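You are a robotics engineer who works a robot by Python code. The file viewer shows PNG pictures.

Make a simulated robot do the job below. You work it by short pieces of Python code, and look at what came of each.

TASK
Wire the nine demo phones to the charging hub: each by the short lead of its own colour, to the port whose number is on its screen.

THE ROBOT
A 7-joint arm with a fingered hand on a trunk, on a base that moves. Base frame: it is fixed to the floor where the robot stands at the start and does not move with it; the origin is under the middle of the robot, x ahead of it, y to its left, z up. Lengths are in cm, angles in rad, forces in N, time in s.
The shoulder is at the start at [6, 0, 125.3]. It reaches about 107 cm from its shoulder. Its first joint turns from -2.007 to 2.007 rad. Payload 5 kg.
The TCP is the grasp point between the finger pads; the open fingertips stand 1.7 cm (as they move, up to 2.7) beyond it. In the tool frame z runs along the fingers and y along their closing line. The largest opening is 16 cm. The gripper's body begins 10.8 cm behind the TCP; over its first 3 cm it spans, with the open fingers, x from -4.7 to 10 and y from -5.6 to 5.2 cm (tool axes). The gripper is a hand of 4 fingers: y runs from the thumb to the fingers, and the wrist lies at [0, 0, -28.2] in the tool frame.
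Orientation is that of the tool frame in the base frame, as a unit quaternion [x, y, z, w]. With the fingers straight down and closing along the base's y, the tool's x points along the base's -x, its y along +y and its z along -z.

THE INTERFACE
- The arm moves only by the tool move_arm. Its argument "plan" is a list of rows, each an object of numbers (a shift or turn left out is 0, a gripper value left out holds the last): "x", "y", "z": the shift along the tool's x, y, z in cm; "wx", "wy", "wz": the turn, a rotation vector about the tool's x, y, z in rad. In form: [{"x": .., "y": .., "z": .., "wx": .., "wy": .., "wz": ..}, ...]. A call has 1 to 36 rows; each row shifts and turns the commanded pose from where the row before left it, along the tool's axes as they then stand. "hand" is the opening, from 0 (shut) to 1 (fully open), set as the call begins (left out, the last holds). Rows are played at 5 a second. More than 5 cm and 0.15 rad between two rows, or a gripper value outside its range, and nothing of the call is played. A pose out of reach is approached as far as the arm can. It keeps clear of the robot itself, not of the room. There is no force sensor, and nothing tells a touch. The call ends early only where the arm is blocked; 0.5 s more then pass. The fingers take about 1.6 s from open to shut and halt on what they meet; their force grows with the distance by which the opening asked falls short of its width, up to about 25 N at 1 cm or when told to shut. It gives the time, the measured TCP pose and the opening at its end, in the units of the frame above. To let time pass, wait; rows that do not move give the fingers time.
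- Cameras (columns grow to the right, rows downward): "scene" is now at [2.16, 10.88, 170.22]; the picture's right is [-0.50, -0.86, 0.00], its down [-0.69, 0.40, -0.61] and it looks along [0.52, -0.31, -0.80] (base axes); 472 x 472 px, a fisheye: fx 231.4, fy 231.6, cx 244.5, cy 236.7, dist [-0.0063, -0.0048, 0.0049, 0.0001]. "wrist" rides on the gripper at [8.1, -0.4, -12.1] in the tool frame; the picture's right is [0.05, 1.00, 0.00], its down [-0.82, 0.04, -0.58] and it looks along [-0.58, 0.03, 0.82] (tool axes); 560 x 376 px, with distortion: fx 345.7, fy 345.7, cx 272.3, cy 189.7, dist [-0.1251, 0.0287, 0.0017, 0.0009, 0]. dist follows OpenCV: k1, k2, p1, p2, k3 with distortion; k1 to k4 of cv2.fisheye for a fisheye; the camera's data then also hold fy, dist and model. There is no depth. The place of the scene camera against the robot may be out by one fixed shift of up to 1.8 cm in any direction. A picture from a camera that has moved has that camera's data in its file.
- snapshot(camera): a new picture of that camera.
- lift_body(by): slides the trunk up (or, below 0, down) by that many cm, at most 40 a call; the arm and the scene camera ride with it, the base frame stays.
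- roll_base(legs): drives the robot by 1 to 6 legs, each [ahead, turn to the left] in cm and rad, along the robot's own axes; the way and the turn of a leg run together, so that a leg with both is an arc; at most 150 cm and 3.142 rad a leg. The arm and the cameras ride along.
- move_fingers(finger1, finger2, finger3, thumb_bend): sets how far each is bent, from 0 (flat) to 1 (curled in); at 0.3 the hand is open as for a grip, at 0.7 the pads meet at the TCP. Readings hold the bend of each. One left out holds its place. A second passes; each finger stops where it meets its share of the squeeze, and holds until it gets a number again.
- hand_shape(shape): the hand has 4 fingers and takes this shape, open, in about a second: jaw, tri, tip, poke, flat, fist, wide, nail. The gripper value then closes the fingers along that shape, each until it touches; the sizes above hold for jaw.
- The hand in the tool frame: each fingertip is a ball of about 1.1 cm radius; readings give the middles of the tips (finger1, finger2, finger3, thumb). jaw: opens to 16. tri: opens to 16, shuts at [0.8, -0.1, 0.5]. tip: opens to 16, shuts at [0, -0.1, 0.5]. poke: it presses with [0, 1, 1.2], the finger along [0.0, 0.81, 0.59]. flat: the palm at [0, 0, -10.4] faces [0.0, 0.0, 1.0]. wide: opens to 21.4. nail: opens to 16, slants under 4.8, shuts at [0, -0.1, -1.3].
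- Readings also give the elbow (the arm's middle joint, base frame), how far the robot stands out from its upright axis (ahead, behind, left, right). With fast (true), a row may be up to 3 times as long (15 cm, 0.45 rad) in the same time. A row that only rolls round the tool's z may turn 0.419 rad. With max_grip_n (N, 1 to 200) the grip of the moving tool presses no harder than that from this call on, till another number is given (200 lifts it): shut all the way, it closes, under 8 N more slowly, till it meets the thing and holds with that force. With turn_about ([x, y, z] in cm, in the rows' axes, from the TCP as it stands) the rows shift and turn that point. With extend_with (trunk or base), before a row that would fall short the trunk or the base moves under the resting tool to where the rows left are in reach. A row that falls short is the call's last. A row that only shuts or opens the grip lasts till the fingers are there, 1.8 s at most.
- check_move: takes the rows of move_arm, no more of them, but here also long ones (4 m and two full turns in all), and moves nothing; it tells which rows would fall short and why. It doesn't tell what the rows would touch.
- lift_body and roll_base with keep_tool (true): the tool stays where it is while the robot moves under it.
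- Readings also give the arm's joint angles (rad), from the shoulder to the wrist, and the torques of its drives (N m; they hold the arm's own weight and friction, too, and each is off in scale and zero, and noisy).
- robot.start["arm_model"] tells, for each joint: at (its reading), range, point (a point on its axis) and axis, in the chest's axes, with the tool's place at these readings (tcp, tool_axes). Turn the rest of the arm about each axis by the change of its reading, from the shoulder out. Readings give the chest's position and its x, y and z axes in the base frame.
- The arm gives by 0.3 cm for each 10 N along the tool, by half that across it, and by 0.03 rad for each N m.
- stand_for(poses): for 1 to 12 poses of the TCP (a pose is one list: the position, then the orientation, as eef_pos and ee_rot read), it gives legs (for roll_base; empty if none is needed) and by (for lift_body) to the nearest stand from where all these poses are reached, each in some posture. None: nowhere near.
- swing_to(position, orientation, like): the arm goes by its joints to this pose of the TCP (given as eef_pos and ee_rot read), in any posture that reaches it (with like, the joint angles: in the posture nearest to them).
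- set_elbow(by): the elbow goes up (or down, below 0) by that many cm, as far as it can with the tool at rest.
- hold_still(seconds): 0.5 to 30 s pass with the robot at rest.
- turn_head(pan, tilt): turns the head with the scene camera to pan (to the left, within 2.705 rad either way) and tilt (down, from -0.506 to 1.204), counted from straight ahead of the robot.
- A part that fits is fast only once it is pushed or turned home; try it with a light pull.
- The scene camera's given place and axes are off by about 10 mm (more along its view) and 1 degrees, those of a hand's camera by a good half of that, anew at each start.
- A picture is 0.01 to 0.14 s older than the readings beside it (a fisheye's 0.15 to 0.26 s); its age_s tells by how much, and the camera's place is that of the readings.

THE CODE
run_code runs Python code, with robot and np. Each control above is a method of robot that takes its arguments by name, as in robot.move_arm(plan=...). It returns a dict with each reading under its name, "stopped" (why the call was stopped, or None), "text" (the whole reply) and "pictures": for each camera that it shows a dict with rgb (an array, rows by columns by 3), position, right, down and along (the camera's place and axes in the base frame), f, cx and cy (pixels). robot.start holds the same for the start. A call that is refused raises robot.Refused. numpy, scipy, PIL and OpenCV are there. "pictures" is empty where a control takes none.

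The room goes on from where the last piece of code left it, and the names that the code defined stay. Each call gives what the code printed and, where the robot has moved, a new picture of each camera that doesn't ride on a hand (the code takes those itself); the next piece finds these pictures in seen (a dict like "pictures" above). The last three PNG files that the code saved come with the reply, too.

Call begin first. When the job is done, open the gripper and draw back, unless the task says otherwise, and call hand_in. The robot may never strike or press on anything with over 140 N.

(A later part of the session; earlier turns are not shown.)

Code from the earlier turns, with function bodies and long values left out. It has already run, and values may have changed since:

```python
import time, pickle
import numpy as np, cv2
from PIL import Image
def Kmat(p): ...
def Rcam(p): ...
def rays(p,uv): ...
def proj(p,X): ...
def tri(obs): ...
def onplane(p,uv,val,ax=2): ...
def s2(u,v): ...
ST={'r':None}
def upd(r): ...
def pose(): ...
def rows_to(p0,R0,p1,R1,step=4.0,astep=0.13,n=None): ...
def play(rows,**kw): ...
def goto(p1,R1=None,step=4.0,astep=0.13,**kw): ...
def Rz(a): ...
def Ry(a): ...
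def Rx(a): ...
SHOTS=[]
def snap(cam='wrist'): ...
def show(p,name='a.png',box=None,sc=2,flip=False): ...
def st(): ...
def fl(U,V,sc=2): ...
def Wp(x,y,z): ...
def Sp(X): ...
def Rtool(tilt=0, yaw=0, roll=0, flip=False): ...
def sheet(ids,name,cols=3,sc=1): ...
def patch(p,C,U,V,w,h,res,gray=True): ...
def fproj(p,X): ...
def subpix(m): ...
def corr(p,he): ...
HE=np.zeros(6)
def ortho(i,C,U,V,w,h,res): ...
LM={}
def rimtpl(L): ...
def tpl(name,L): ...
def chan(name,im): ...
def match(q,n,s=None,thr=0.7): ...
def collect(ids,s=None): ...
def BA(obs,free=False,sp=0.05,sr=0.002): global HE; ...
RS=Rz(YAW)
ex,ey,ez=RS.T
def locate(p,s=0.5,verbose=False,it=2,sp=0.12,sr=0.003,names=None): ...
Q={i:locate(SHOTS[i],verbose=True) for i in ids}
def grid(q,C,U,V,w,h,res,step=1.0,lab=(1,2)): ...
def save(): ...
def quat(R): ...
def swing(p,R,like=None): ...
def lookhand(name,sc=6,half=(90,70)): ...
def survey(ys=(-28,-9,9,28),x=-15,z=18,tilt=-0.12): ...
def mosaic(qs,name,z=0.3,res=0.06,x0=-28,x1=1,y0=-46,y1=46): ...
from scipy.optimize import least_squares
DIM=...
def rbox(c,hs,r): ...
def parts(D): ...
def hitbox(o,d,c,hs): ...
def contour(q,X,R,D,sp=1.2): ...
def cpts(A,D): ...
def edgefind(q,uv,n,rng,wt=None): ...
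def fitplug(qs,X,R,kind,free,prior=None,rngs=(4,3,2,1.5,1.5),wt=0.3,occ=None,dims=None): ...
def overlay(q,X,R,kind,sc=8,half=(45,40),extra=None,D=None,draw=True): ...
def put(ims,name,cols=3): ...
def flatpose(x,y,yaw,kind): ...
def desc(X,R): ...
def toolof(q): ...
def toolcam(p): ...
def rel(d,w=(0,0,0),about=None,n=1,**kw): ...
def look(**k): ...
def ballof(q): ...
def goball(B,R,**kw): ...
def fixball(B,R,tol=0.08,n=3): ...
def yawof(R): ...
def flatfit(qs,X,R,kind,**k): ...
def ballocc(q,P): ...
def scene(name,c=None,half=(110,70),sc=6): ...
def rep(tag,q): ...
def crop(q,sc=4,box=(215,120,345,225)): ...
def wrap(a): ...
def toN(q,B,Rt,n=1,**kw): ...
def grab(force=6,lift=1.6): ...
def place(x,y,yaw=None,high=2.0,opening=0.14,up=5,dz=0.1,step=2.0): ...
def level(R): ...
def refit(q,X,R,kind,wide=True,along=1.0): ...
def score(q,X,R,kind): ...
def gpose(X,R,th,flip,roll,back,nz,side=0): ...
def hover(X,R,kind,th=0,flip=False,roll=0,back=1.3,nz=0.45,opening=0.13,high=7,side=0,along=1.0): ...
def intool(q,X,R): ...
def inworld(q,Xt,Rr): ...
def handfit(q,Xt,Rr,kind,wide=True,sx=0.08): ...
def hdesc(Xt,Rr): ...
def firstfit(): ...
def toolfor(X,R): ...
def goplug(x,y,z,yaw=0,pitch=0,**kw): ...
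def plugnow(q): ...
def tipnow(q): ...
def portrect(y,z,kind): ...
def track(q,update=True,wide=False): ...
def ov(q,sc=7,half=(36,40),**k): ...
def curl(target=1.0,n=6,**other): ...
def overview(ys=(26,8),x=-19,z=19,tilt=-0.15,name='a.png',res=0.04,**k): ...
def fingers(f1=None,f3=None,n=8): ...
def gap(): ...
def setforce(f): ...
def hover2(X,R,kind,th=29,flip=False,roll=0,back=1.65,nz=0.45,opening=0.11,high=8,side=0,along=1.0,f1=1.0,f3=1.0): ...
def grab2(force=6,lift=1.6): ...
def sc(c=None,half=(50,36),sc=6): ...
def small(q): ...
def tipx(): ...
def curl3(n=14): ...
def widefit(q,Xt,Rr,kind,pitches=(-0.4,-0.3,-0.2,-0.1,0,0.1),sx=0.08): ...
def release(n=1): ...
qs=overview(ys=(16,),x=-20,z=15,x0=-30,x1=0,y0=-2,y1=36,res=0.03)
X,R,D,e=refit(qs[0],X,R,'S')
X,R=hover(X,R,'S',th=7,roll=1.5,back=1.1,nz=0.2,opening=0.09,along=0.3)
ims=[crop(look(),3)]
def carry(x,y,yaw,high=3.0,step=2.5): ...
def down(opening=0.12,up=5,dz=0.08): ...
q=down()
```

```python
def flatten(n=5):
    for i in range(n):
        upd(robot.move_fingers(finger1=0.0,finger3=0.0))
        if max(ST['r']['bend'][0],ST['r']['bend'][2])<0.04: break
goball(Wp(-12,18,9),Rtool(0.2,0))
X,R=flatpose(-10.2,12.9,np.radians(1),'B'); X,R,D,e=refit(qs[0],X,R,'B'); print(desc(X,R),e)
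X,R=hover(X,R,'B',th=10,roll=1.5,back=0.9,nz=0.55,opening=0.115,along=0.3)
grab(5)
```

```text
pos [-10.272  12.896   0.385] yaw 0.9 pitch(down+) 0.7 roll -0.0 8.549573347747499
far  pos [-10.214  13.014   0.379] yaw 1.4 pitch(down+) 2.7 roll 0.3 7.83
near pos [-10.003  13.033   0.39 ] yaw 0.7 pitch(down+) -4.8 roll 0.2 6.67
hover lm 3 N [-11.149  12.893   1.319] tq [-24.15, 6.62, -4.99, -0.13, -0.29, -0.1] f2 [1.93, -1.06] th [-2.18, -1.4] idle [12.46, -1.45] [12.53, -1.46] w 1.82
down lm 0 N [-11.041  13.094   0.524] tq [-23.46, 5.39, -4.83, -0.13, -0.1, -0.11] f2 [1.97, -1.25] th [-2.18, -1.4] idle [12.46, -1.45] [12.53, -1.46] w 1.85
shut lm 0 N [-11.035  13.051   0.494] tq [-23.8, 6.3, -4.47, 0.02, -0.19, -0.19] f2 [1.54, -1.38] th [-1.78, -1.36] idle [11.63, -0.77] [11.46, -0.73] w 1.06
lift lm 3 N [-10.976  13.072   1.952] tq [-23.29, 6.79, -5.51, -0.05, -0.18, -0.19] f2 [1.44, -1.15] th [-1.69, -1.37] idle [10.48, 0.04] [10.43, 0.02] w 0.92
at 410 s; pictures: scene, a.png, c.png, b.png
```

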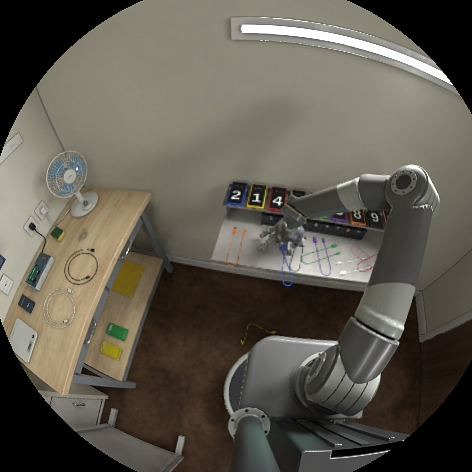

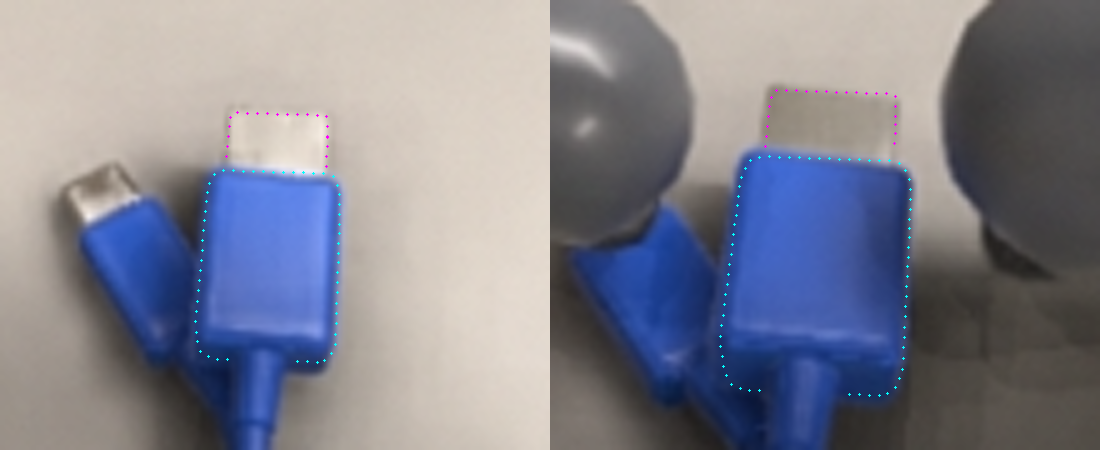

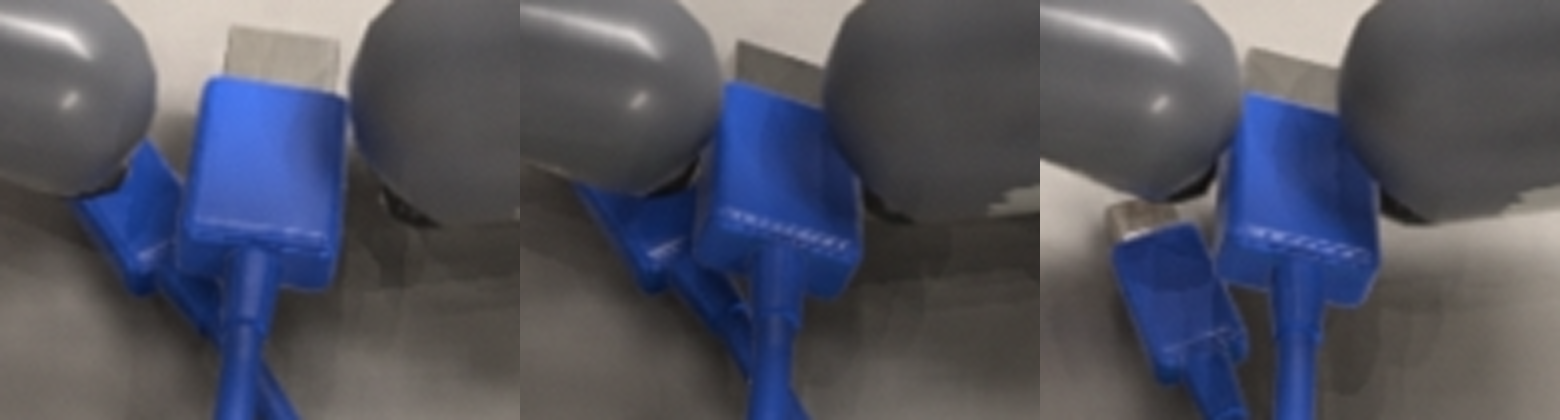

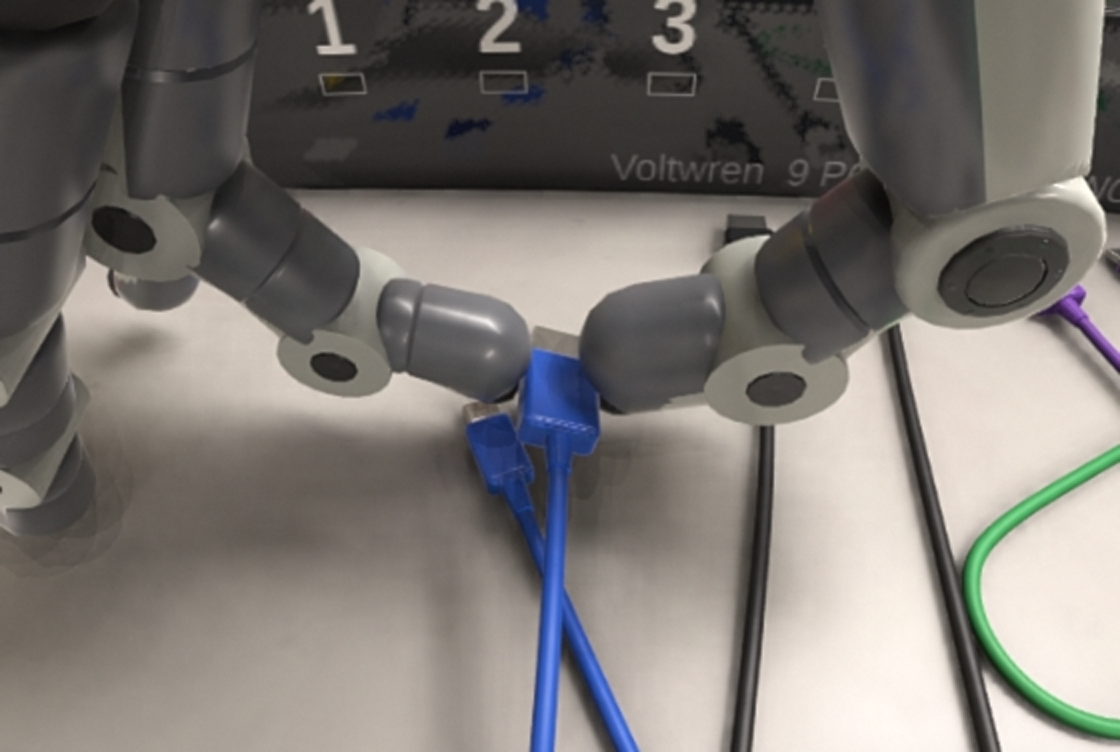

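```python
rel((0,0,1.2)); flatten()
q=carry(-10.5,18.4,0); q=down(dz=0.15,up=6); show(q,'b.png',flip=True)
mosaic([q],'a.png',res=0.02,x0=-16,x1=-6,y0=10,y1=24);
```

```text
over lm 4 N [-10.416  18.459   3.017] tq [-24.36, 6.81, -5.63, -0.15, -0.25, -0.1] f2 [1.44, -1.15] th [-1.69, -1.37] idle [12.41, -1.46] [12.33, -1.29] w 13.01
placed lm 2 N [-10.565  18.324   0.758] tq [-25.21, 7.25, -5.2, -0.06, -0.27, -0.1] f2 [1.44, -1.15] th [-1.69, -1.37] idle [12.41, -1.46] [12.33, -1.29] w 13.01
at 417 s; pictures: scene, b.png, a.png
```

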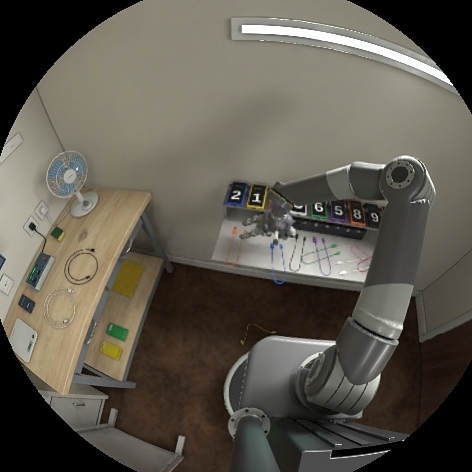

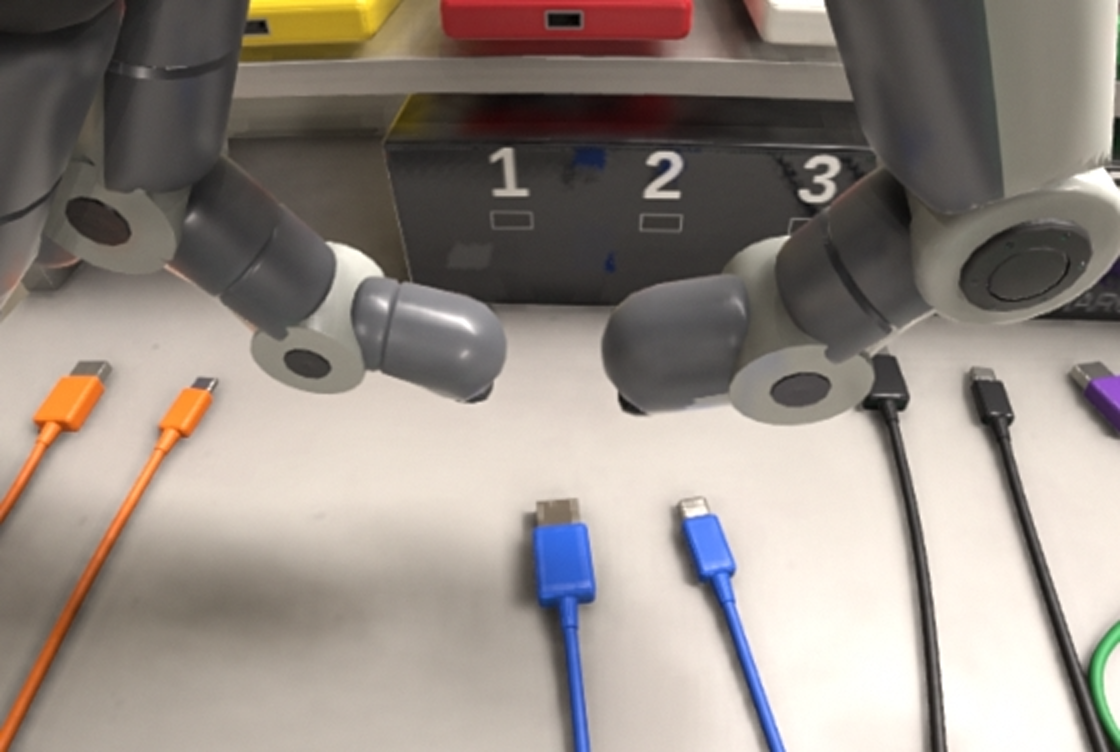

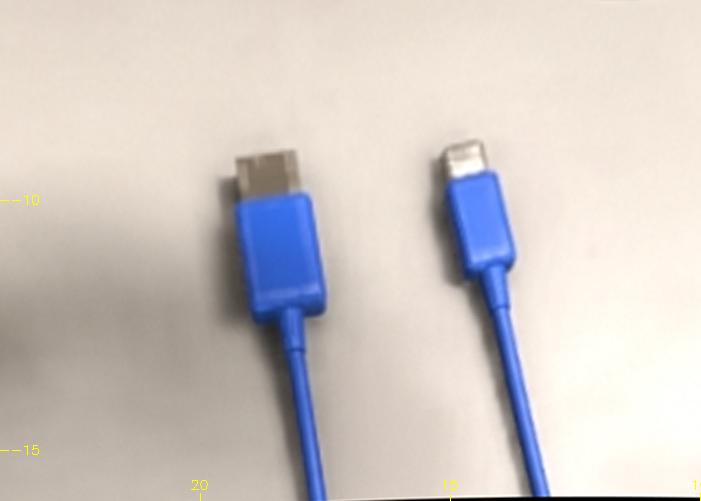

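```python
def find(q,x,y,yaw,kind):
    X,R=flatpose(x,y,np.radians(yaw),kind); X,R,D,e=refit(q,X,R,kind); print('found',desc(X,R),round(e,2)); return X,R
def held():
    w=ST['r']['gripper_width'] if ST['r']['shape']!='fingers' else gap()
    return (0.5<w<1.15) if ST['G']['kind']=='B' else (0.15<w<0.6)
X,R=find(q,-9.5,14.6,12,'S')
X,R=hover(X,R,'S',th=7,roll=1.5,back=1.1,nz=0.2,opening=0.09,along=0.3,high=5)
grab(5)
if held():
    rel((0,0,1.5)); flatten()
    q=carry(-12,25.3,20); q=down(up=7); show(q,'b.png',flip=True)
```

```text
found pos [-9.584 14.607  0.295] yaw 11.9 pitch(down+) 2.5 roll 0.0 9.03
far  pos [-9.615 14.622  0.293] yaw 13.7 pitch(down+) 4.8 roll 0.3 8.58
near pos [-9.59  14.665  0.283] yaw 14.2 pitch(down+) 2.6 roll 0.2 7.8
hover lm 0 N [-10.777  14.524   1.024] tq [-23.98, 7.62, -5.17, 0.13, -0.21, -0.19] f2 [1.8, -1.15] th [-2.01, -1.44] idle [12.34, -1.45] [12.34, -1.48] w 1.37
down lm 0 N [-10.719  14.436   0.282] tq [-24.66, 7.61, -4.45, 0.07, -0.26, -0.12] f2 [1.8, -1.15] th [-2.01, -1.44] idle [12.34, -1.45] [12.34, -1.48] w 1.38
shut lm 0 N [-10.68   14.358   0.368] tq [-23.61, 6.96, -4.95, -0.11, 0.09, -0.17] f2 [1.2, -1.21] th [-1.52, -1.29] idle [11.39, -0.56] [10.8, -0.28] w 0.23
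lift lm 2 N [-10.688  14.364   1.883] tq [-24.35, 7.94, -4.85, 0.19, -0.09, -0.17] f2 [1.2, -1.21] th [-1.52, -1.29] idle [10.19, 0.12] [10.02, 0.22] w 0.23
over lm 0 N [-11.937  25.342   2.987] tq [-25.25, 7.97, -5.46, -0.06, -0.26, -0.1] f2 [1.2, -1.21] th [-1.52, -1.29] idle [12.45, -1.34] [12.28, -1.46] w 12.69
placed lm 0 N [-12.011  25.4     0.336] tq [-24.85, 7.71, -5.59, -0.07, -0.31, -0.1] f2 [1.2, -1.21] th [-1.52, -1.29] idle [12.45, -1.34] [12.28, -1.46] w 12.69
at 431 s; pictures: scene, a.png, c.png, b.png
```

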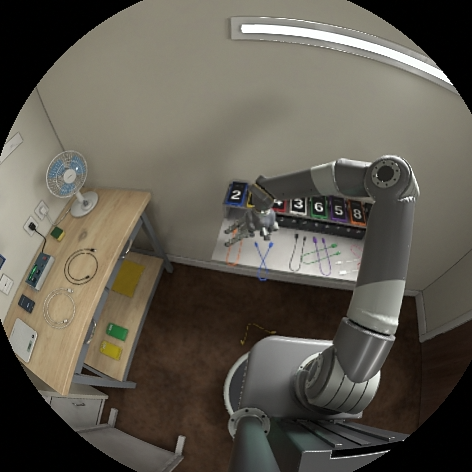

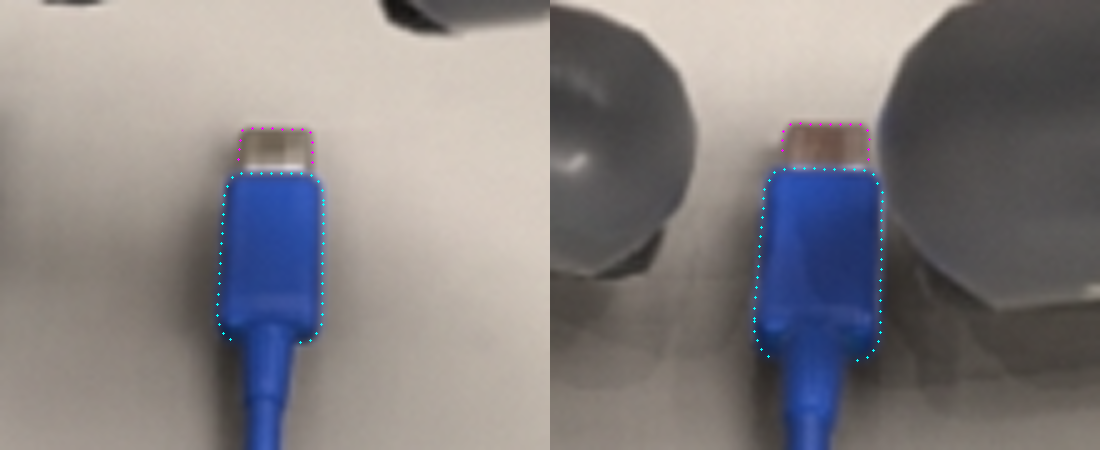

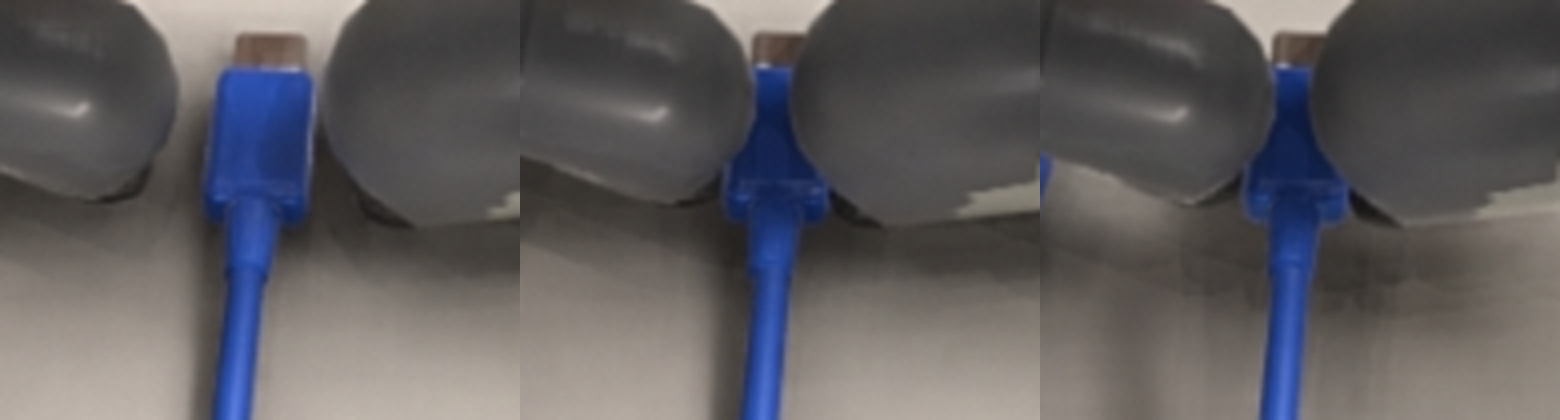

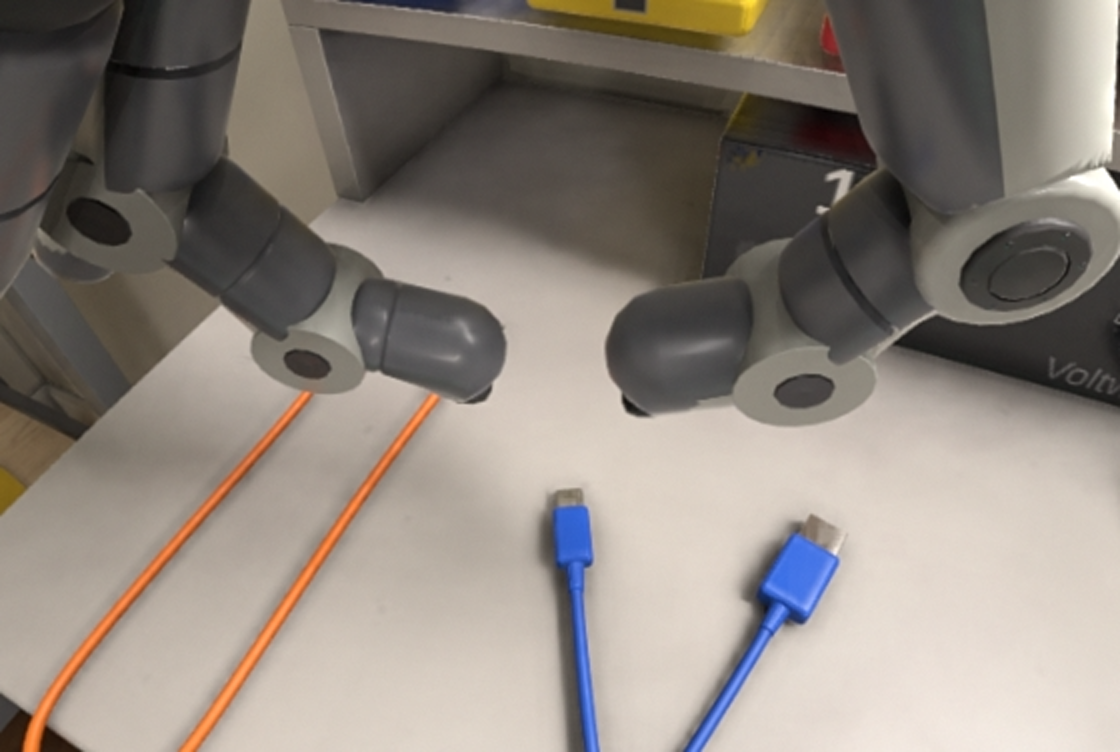

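```python
def hover3(X,R,kind,th=30,roll=4.0,back=1.62,nz=0.5,opening=0.10,high=7,along=0.3,side=0):
    G=ST['G']=dict(kind=kind,th=th,flip=False,roll=roll,back=back,nz=nz,side=side)
    B,Rt=gpose(X,R,th,False,roll,back,nz,side)
    goball(B+[0,0,high],Rt,hand=opening,max_grip_n=200)
    print(fingers(0.0,1.0,n=10))
    q1=look(); X,R,D,e=refit(q1,X,R,kind,along=along); print('far ',desc(X,R),round(e,2))
    o1=overlay(q1,X,R,kind,5,(55,45))
    B,Rt=gpose(X,R,th,False,roll,back,nz,side)
    toN(q1,B+[0,0,0.8],Rt,n=3); q2=look(); X,R,D,e=refit(q2,X,R,kind,False,along=0.08); print('near',desc(X,R),round(e,2))
    G['X'],G['R']=X,R; rep('hover',q2)
    put([o1,overlay(q2,X,R,kind,5,(55,45))],'a.png'); show(q2,'b.png',flip=True)
    return X,R
def grab3(force=6,lift=1.6):
    G=ST['G']; B,Rt=gpose(G['X'],G['R'],G['th'],G['flip'],G['roll'],G['back'],G['nz'],G['side'])
    toN(ST['q'],B,Rt,n=2,max_grip_n=force); q0=look()
    d=(B-ballof(q0)[0])@RS
    if q0['nlm']>=3 and abs(d).max()>0.13: toN(q0,B,Rt); q0=look()
    rep('down',q0)
    upd(robot.move_fingers(finger2=1.0,thumb_bend=1.0)); q1=look(); rep('shut',q1)
    rel((0,0,lift),n=max(1,int(round(lift/0.8)))); q2=look(); rep('lift',q2); print('gap',gap())
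    G['q']=(q0,q1,q2); show(q2,'b.png',flip=True)
X,R=find(q,-9.9,18.4,4,'B')
X,R=hover3(X,R,'B'); grab3(7); firstfit()
```

```text
found pos [-9.616 18.746  0.376] yaw -7.1 pitch(down+) 1.3 roll -0.4 7.08
[0.02, 0.71, 0.97, 0.53]
far  pos [-9.662 18.718  0.364] yaw -14.2 pitch(down+) 0.7 roll -0.3 10.03
near pos [-9.557 18.674  0.381] yaw -13.9 pitch(down+) 0.8 roll 0.1 9.44
hover lm 1 N [-11.2    18.988   1.334] tq [-23.53, 5.51, -3.95, -0.55, 0.46, -0.07] f2 [1.71, -1.22] th [-2.12, -1.35] idle [12.26, -1.32] [-2.51, -5.27] w 13.21
down lm 0 N [-11.134  18.985   0.689] tq [-21.41, 5.41, -2.88, -0.41, 0.12, -0.26] f2 [1.71, -1.22] th [-2.12, -1.35] idle [12.38, -1.5] [-2.51, -5.27] w 13.32
shut lm 0 N [-11.16   18.955   0.635] tq [-21.7, 5.28, -3.2, -0.31, 0.07, -0.32] f2 [1.71, -1.22] th [-1.5, -1.27] idle [12.38, -1.5] [-2.51, -5.27] w 12.69
lift lm 2 N [-11.15   19.133   2.084] tq [-22.66, 5.21, -4.63, -0.43, 0.45, -0.18] f2 [1.71, -1.22] th [-1.33, -1.2] idle [12.38, -1.5] [-2.51, -5.27] w 12.54
gap 0.74
before in tool [-1.24   0.001  0.976] tilt 30.2 yaw -0.3 roll -3.9
in tool [-1.269  0.122  0.93 ] tilt 31.4 yaw 4.4 roll -2.1 | pos [-9.56  18.708  0.378] yaw -9.3 pitch(down+) 1.5 roll 2.2 5.37
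in tool [-1.215  0.445  0.969] tilt 30.0 yaw 0.9 roll -0.8 | pos [-9.5   19.207  1.788] yaw -12.9 pitch(down+) 0.3 roll 3.2 8.95
at 443 s; pictures: scene, b.png, a.png
```

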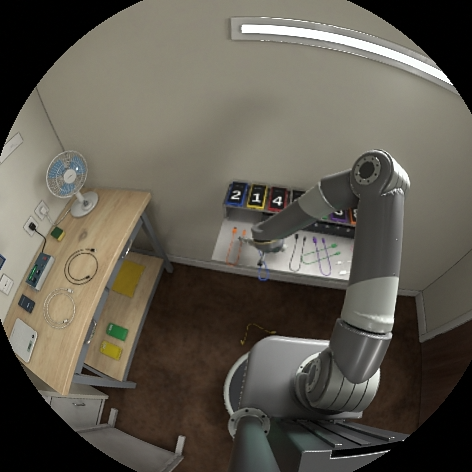

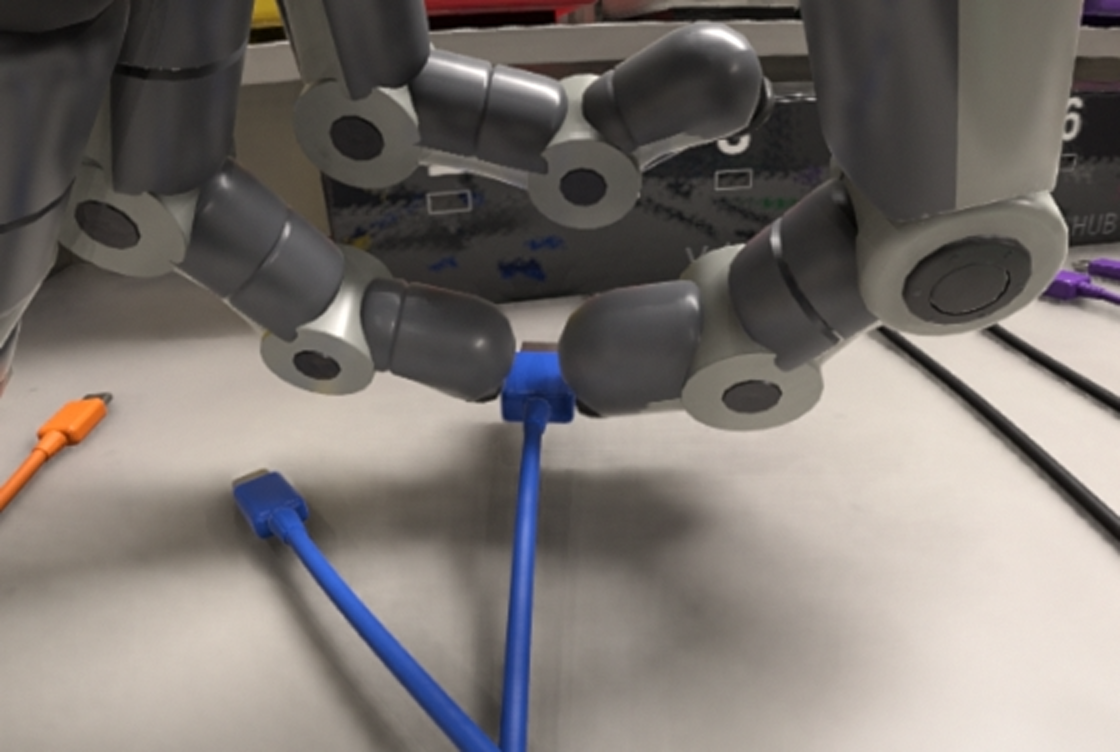

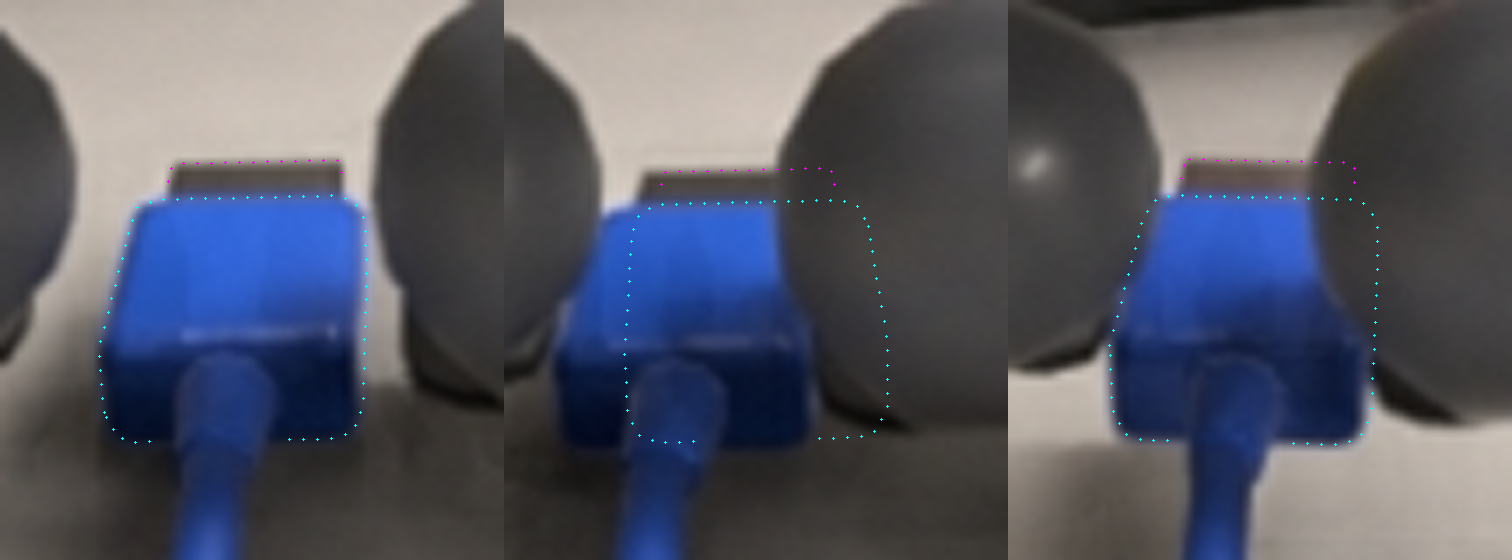

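```python
G=ST['G']; G['port']=(15.6,4.0)
setforce(10); upd(robot.move_fingers(finger2=1.0)); q=look(); rep('firm',q)
def retrack(q,wide=True):
    G=ST['G']; ft=q['r']['fingertips']
    r=handfit(q,G['Xt'],G['Rr'],G['kind'],wide=wide,sx=0.03); l=DIM[G['kind']]['l']
    d=G['Rr'].T@(r[0]+r[1][:,0]*l-G['Xt']-G['Rr'][:,0]*l); G['Xt'],G['Rr']=r[0],r[1]
    print('  retrack',hdesc(r[0],r[1]),'tip shift',d,round(r[4],2))
retrack(q); o=[ov(q)]
goplug(-7,16,4,0,step=2); q=look(verbose=True); track(q,False); o.append(ov(q))
goplug(-2,15.6,4,0,step=2); q=look(verbose=True); track(q,False); o.append(ov(q)); print(desc(*tipnow(q)))
put(o,'a.png'); show(q,'b.png',flip=True)
```

```text
firm lm 2 N [-11.152  19.124   2.073] tq [-23.44, 5.43, -4.35, -0.49, 0.35, -0.11] f2 [2.07, -0.84] th [-0.97, -1.4] idle [12.38, -1.5] [-2.51, -5.27] w 12.24
  retrack in tool [-1.204  0.196  0.988] tilt 34.2 yaw -7.3 roll -9.2 tip shift [-0.016 -0.377 -0.095] 6.96
loc 210 1 ['N0'] [-0.018 -0.091  0.016] [ 1.151 -0.295 -0.139] rms 0.00
  track in tool [-1.226  0.179  0.952] tilt 34.4 yaw -8.2 roll -14.1 tip shift [-0.    -0.037  0.034] 5.73
loc 211 0 [] [0. 0. 0.] [0. 0. 0.] rms 0.00
  track in tool [-1.219  0.218  0.971] tilt 31.0 yaw -9.7 roll -13.7 tip shift [-0.002 -0.027  0.07 ] 4.77
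pos [-0.93  15.34   4.188] yaw 0.0 pitch(down+) -0.4 roll 0.1
at 447 s; pictures: scene, a.png, b.png
```

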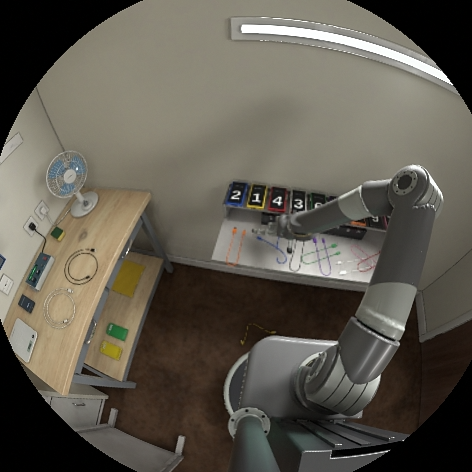

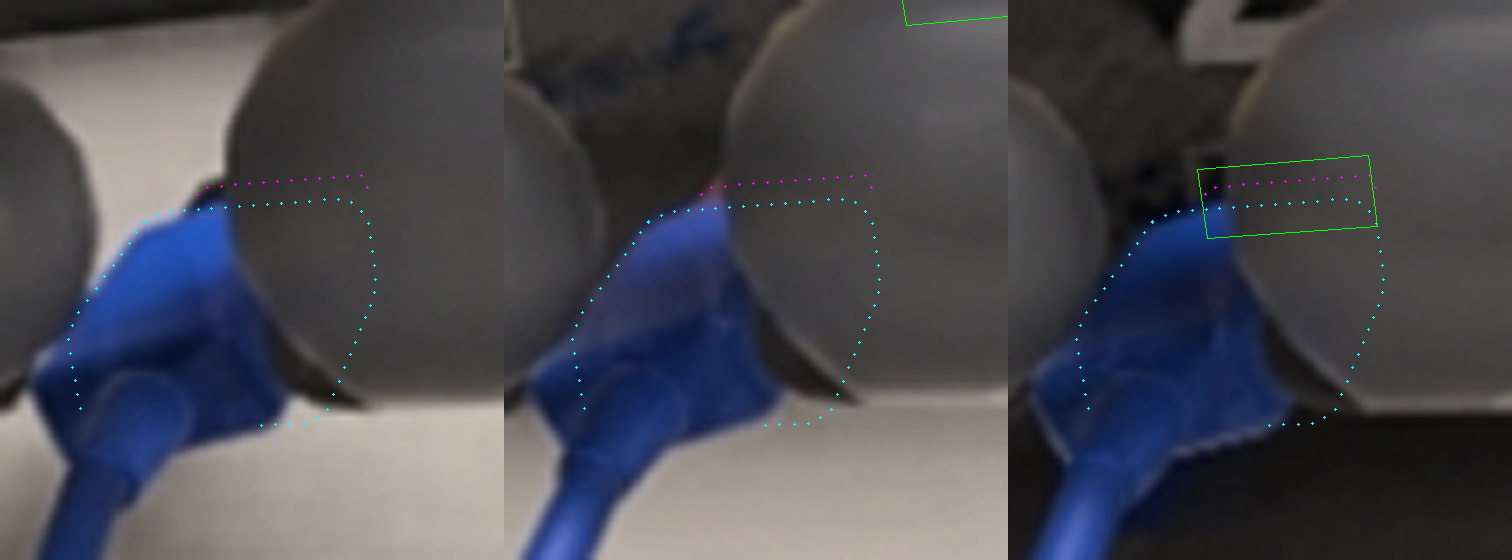

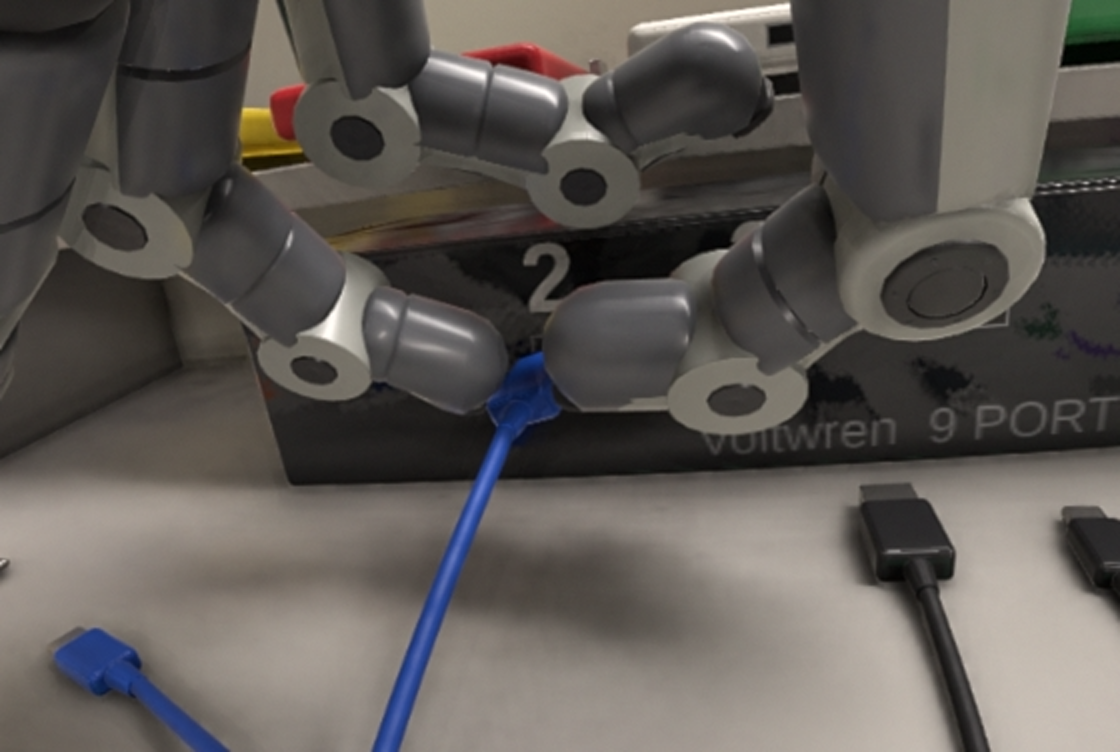

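```python
Rp=Rtool(np.radians(22),np.radians(-3),np.radians(3))
goball(Wp(-7,17,4),Rp,step=2); goball(Wp(-10.5,18.0,2.2),Rp,step=2); q=look(); rep('over',q); show(q,'a.png',flip=True,sc=1)
toN(q,Wp(-10.5,18.0,0.85),Rp,n=2); rep('down',look())
release(); rel((-0.5,0,7),n=3); q=look(); show(q,'b.png',flip=True)
upd(robot.hand_shape(shape='nail')); play([{}],hand=0.10,max_grip_n=200); print(fingers(0.0,1.0,n=10),ST['r']['clock'])
r=play([{'x':0.02}],hand=0.0,max_grip_n=6); print(r['clock'],r['bend'],r['fingertips'])
r=upd(robot.move_fingers(finger3=1.0)); print(r['clock'],r['bend'],r['fingertips'])
r=upd(robot.move_fingers(finger3=1.0)); print(r['clock'],r['bend'],r['fingertips'])
```

```text
over lm 0 N [-10.39   18.03    2.237] tq [-24.19, 1.64, -6.32, -0.11, 0.09, -0.15] f2 [2.04, -0.73] th [-1.05, -1.42] idle [12.38, -1.5] [-2.51, -5.27] w 12.21
down lm 0 N [-10.691  18.132   0.854] tq [-23.58, 2.23, -4.39, -0.05, -0.04, -0.15] f2 [1.97, -0.79] th [-1.05, -1.42] idle [12.38, -1.5] [-2.51, -5.27] w 12.22
released [[3.02, 12.38, -1.5], [0.04, 3.84, -0.5], [-2.99, -2.51, -5.27], [0.01, -2.48, -0.66]] 4.02
[0.01, 0.71, 0.96, 0.53] 463.4
468.9 [0.18, 0.78, 0.18, 0.46] [[2.95, 10.69, -0.05], [0.03, 0.19, -1.46], [-2.96, 10.63, -0.09], [-0.02, -3.48, -1.24]]
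470.3 [0.23, 0.78, 0.32, 0.46] [[3.0, 9.94, 0.29], [0.03, 0.19, -1.46], [-2.97, 8.62, 0.72], [-0.02, -3.48, -1.24]]
471.6 [0.23, 0.78, 0.39, 0.46] [[3.0, 9.94, 0.29], [0.03, 0.19, -1.46], [-2.96, 7.05, 1.29], [-0.02, -3.48, -1.24]]
at 472 s; pictures: scene, a.png, b.png
```

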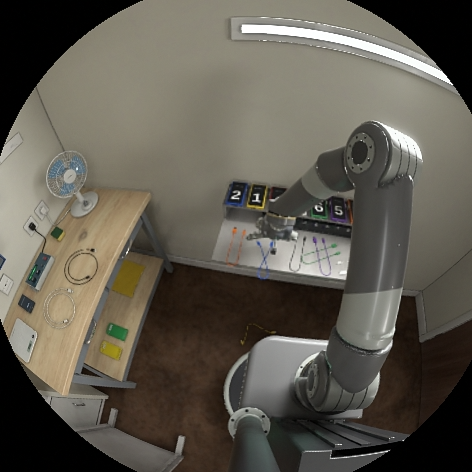

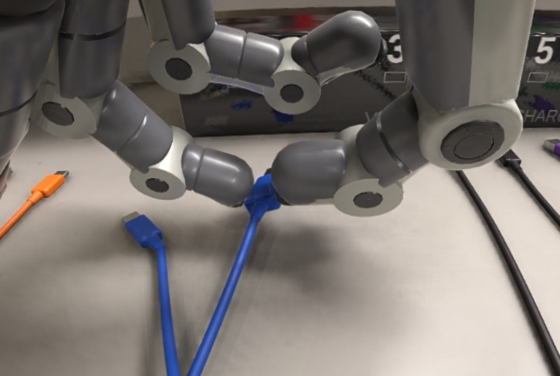

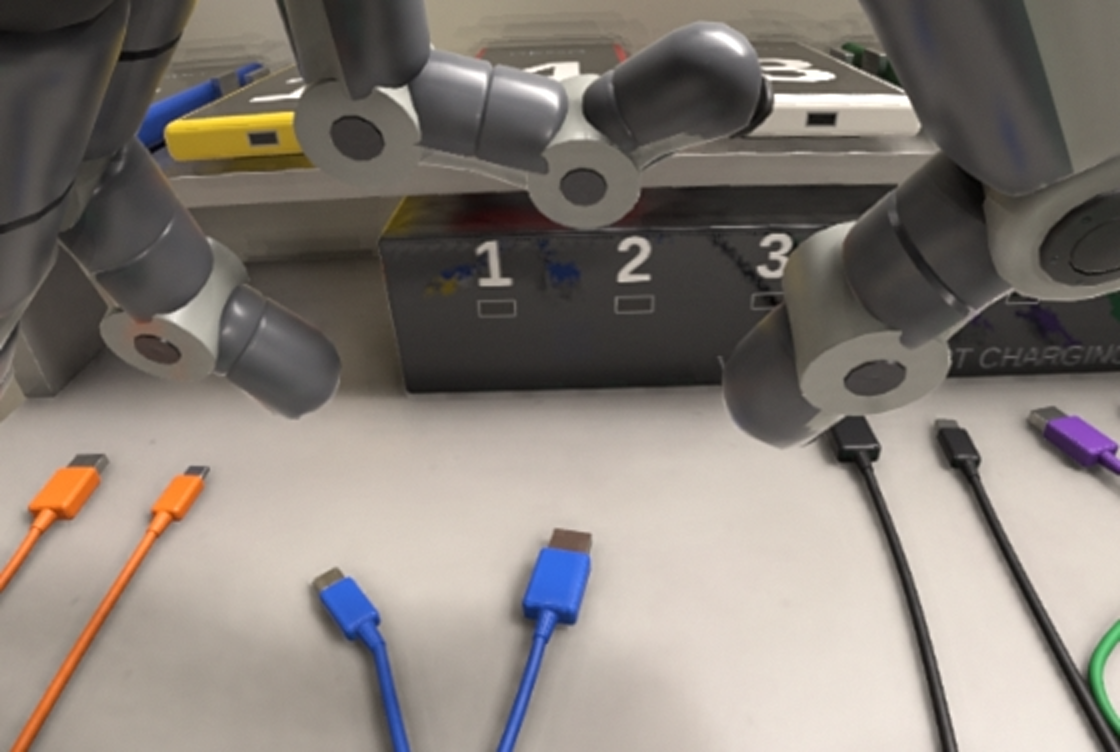

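```python
upd(robot.hand_shape(shape='wide'))
upd(robot.set_elbow(by=-14)); st()
refs=[]
for y in (20,10,0,-10,-20):
    goball(Wp(-6,y,7.5),Rtool(0.6),step=4); q=look(); refs.append(q); print(q['id'],q['nlm'])
upd(robot.hand_shape(shape='nail')); play([{}],hand=0.10,max_grip_n=200)
res=0.025; Cf=Wp(0,0,3.75)
allq=refs+[Q[i] for i in (7,8,11,12,13,14,10)]
stack=[];wts=[]
nu=int(round(52/res))|1; nv=int(round(7.5/res))|1
yy=-(np.arange(nu)-nu//2)*res
for q in allq:
    im=patch(q,Cf,-ey,-ez,52,7.5,res,False)[0].astype(np.float32).min(2)
    im=im-cv2.GaussianBlur(cv2.medianBlur(im.astype(np.uint8),41).astype(np.float32),(0,0),3)
    cy=Sp(q['position'])[1]; w=(abs(yy-cy)<(10.5 if q['id']>100 else 9))[None]*np.ones((nv,1))
    im[w==0]=np.nan; stack.append(im)
FACE=np.nan_to_num(np.nanmedian(np.array(stack),0)).astype(np.float32)
Image.fromarray(np.clip(np.vstack([FACE[:,:1040],FACE[:,1040:2080]])*2+40,0,255).astype(np.uint8)).save('a.png')
```

```text
{'clock': 474.8, 'eef_pos': [72.41, 1.13, 92.79], 'gripper_width': 21.34, 'bend': [0.08, 0.08, 0.08, 0.0], 'joint angles': [0.579, 1.178, 1.143, 2.04, -2.126, 1.122, -0.232], 'elbow': [46.68, -29.15, 138.62]}
215 11
216 15
217 16
218 15
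219 11
at 485 s; pictures: scene, a.png
```

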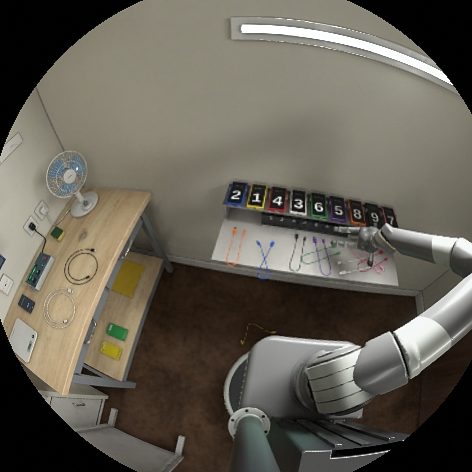

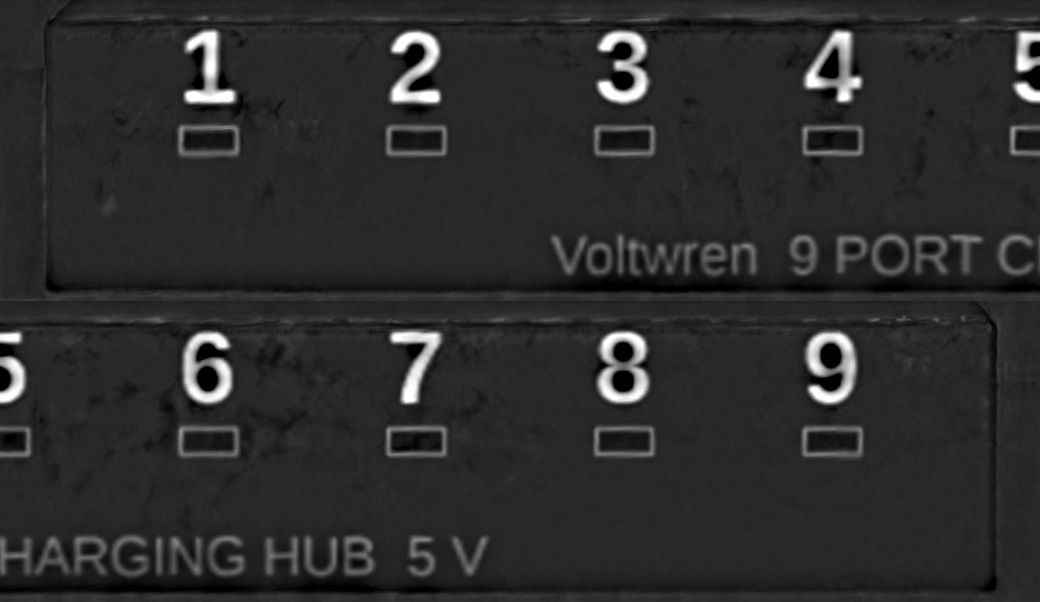

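```python
def addchunk(name,y,z,w,h,thr):
    i=int(round(-y/res))+nu//2; j=int(round((3.75-z)/res))+nv//2; a=int(round(w/2/res/2))*2; b=int(round(h/2/res/2))*2
    T=cv2.GaussianBlur(FACE,(0,0),0.7)[j-b:j+b+1:2,i-a:i+a+1:2].copy()
    LM[name]=dict(X=Wp(0,-(i-nu//2)*res,3.75-(j-nv//2)*res),U=-ey,V=-ez,w=w,h=h,res=2*res,T=T,s=0.4,ref=None,thr=thr)
for k in range(9):
    y=(4-k)*5.2
    addchunk('d%dl'%k,y,5.35,1.6,1.1,0.9); addchunk('d%du'%k,y,6.25,1.6,1.1,0.9)
    addchunk('r%dl'%k,y+0.5,4.0,0.8,1.0,0.8); addchunk('r%dr'%k,y-0.5,4.0,0.8,1.0,0.8)
for j,y in enumerate([11.3,9.7,8.0,5.9,4.2,2.5,0.2,-1.6,-3.4,-5.2,-7.5,-8.7,-10.6,-11.6]): addchunk('t%d'%j,y,1.15,1.9,1.3,0.78)
def locate(p,s=0.4,verbose=False,it=2,sp=0.09,sr=0.0018,names=None):
    q=corr(p,HE); q0=q; d=np.zeros(6); n=0; e=np.zeros(1); ob=[]; cov=np.diag([sp**2]*3+[sr**2]*3)
    Xall={k:L['X'] for k,L in LM.items()}; keys=list(Xall); uv=fproj(q,np.array([Xall[k] for k in keys]))
    dep=(np.array([Xall[k] for k in keys])-q['position'])@Rcam(q)
    cand=[k for k,u,c in zip(keys,uv,dep) if c[2]>3 and np.hypot(c[0],c[1])/c[2]<1.05 and 5<u[0]<555 and 5<u[1]<371 and (k[0] in 'DNHP' or np.linalg.norm(c)<27)]
    for k in range(it):
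        ob=[]
        for nme in cand:
            r=match(q,nme,s if k==0 else 0.2,LM[nme].get('thr',0.88 if nme[0] in 'DN' else 0.75))
            if r: ob.append((nme,r[0]))
        n=len(ob)
        if n==0: break
        X=np.array([LM[o[0]]['X'] for o in ob]);uv=np.array([o[1] for o in ob])
        for c in (2.0,0.6,0.2):
            f=lambda x: np.r_[rob((fproj(corr(q0,x),X)-uv).ravel()/c)*c/0.2,x/np.array([sp]*3+[sr]*3)]
            r=least_squares(f,d,x_scale=[.1]*3+[.003]*3); d=r.x
        q=corr(q0,d); e=np.linalg.norm(fproj(q,X)-uv,axis=1); cov=np.linalg.inv(r.jac.T@r.jac)
    q['nlm']=int((e<0.6).sum()) if n else 0; q['d']=d
    J=np.c_[np.eye(3),-np.cross(np.eye(3),[0,0,15.5]).T*-1]; M=RS.T@Rcam(q)
    sk=np.array([[0,15.5,0],[-15.5,0,0],[0,0,0]]); J=M@np.c_[np.eye(3),sk]; q['sd']=np.sqrt(np.diag(J@cov@J.T))
    if verbose: print('loc',p['id'],n,' '.join('%s:%.1f'%(o[0],x) for o,x in zip(ob,e)),'d',d[:3],'sd',q['sd'])
    return q
t=time.time()
for i in (118,167,168,210,211): locate(SHOTS[i],verbose=True)
print(time.time()-t); save()
```

```text
loc 118 8 N0:0.3 P2:0.3 d0l:0.1 d0u:0.3 t0:0.1 t1:0.1 t2:0.1 t3:0.1 d [ 0.019 -0.015  0.047] sd [0.022 0.009 0.011]
loc 167 9 N1:0.3 P3:0.3 d0u:0.2 d1l:0.2 d1u:0.3 t3:0.2 t4:0.0 t5:0.1 t6:0.1 d [-0.06  -0.067  0.015] sd [0.02  0.012 0.012]
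loc 168 9 H3:0.3 r3l:0.1 r3r:0.2 t0:0.2 t1:0.4 t2:0.1 t3:0.1 t4:0.1 t5:0.2 d [-0.047  0.084  0.042] sd [0.034 0.013 0.016]
loc 210 6 N0:0.3 d0l:0.1 d0u:0.5 r0r:0.1 d1l:0.1 t5:0.1 d [-0.002 -0.089  0.03 ] sd [0.02  0.017 0.014]
loc 211 4 d1u:0.0 t2:0.1 t3:0.0 t4:0.0 d [-0.027 -0.085 -0.018] sd [0.022 0.009 0.011]
1.6836621761322021
at 485 s; pictures: none, as the robot has not moved
```

```python
src=open('lib7.py').read().replace("    Xt[1]=-0.1\n","    ft=q2['r']['fingertips']; Xt[1]=(ft[1][1]+ft[3][1])/2+0.15\n").replace("for q in (q1,q2):","for q in (q2,):")
exec(src); open('lib7.py','w').write(src)
goball(Wp(-12,5,12),Rtool(0.3)); goball(Wp(-12,18,8),Rtool(0.2)); q=look()
X,R=find(q,-9.0,17.7,-8,'B')
X,R=hover3(X,R,'B',roll=4.4,nz=0.52); grab3(6.5); firstfit()
```

```text
found pos [-9.14  18.261  0.394] yaw -12.7 pitch(down+) 1.1 roll -0.0 9.75
[0.02, 0.71, 1.0, 0.57]
far  pos [-9.128 18.25   0.385] yaw -12.5 pitch(down+) 1.3 roll 0.3 9.91
near pos [-9.076 18.273  0.384] yaw -12.7 pitch(down+) 0.7 roll 0.0 9.62
hover lm 5 N [-10.763  18.663   1.226] tq [-22.11, 7.48, -3.19, -0.66, 0.12, -0.13] f2 [1.89, -1.2] th [-2.13, -1.22] idle [12.24, -1.31] [-2.48, -5.32] w 13.18
down lm 2 N [-10.794  18.621   0.672] tq [-22.34, 7.51, -3.02, -0.58, 0.34, -0.14] f2 [1.89, -1.2] th [-2.13, -1.22] idle [12.42, -1.39] [-2.48, -5.32] w 13.26
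shut lm 2 N [-10.7    18.604   0.645] tq [-22.25, 7.29, -2.96, -0.55, 0.21, -0.15] f2 [1.8, -1.17] th [-1.42, -1.26] idle [12.26, -1.29] [-2.48, -5.32] w 12.58
lift lm 8 N [-10.547  18.56    2.174] tq [-22.58, 7.62, -3.22, -0.54, 0.13, -0.17] f2 [1.8, -1.17] th [-1.42, -1.26] idle [12.26, -1.29] [-2.48, -5.32] w 12.54
gap 0.92
before in tool [-1.366  0.009  1.03 ] tilt 30.3 yaw -0.6 roll -4.6
in tool [-1.364  0.316  1.013] tilt 29.8 yaw -3.7 roll -6.5 | pos [-8.778 18.506  1.919] yaw -16.4 pitch(down+) 0.0 roll -2.0 9.48
at 501 s; pictures: scene, b.png, a.png
```

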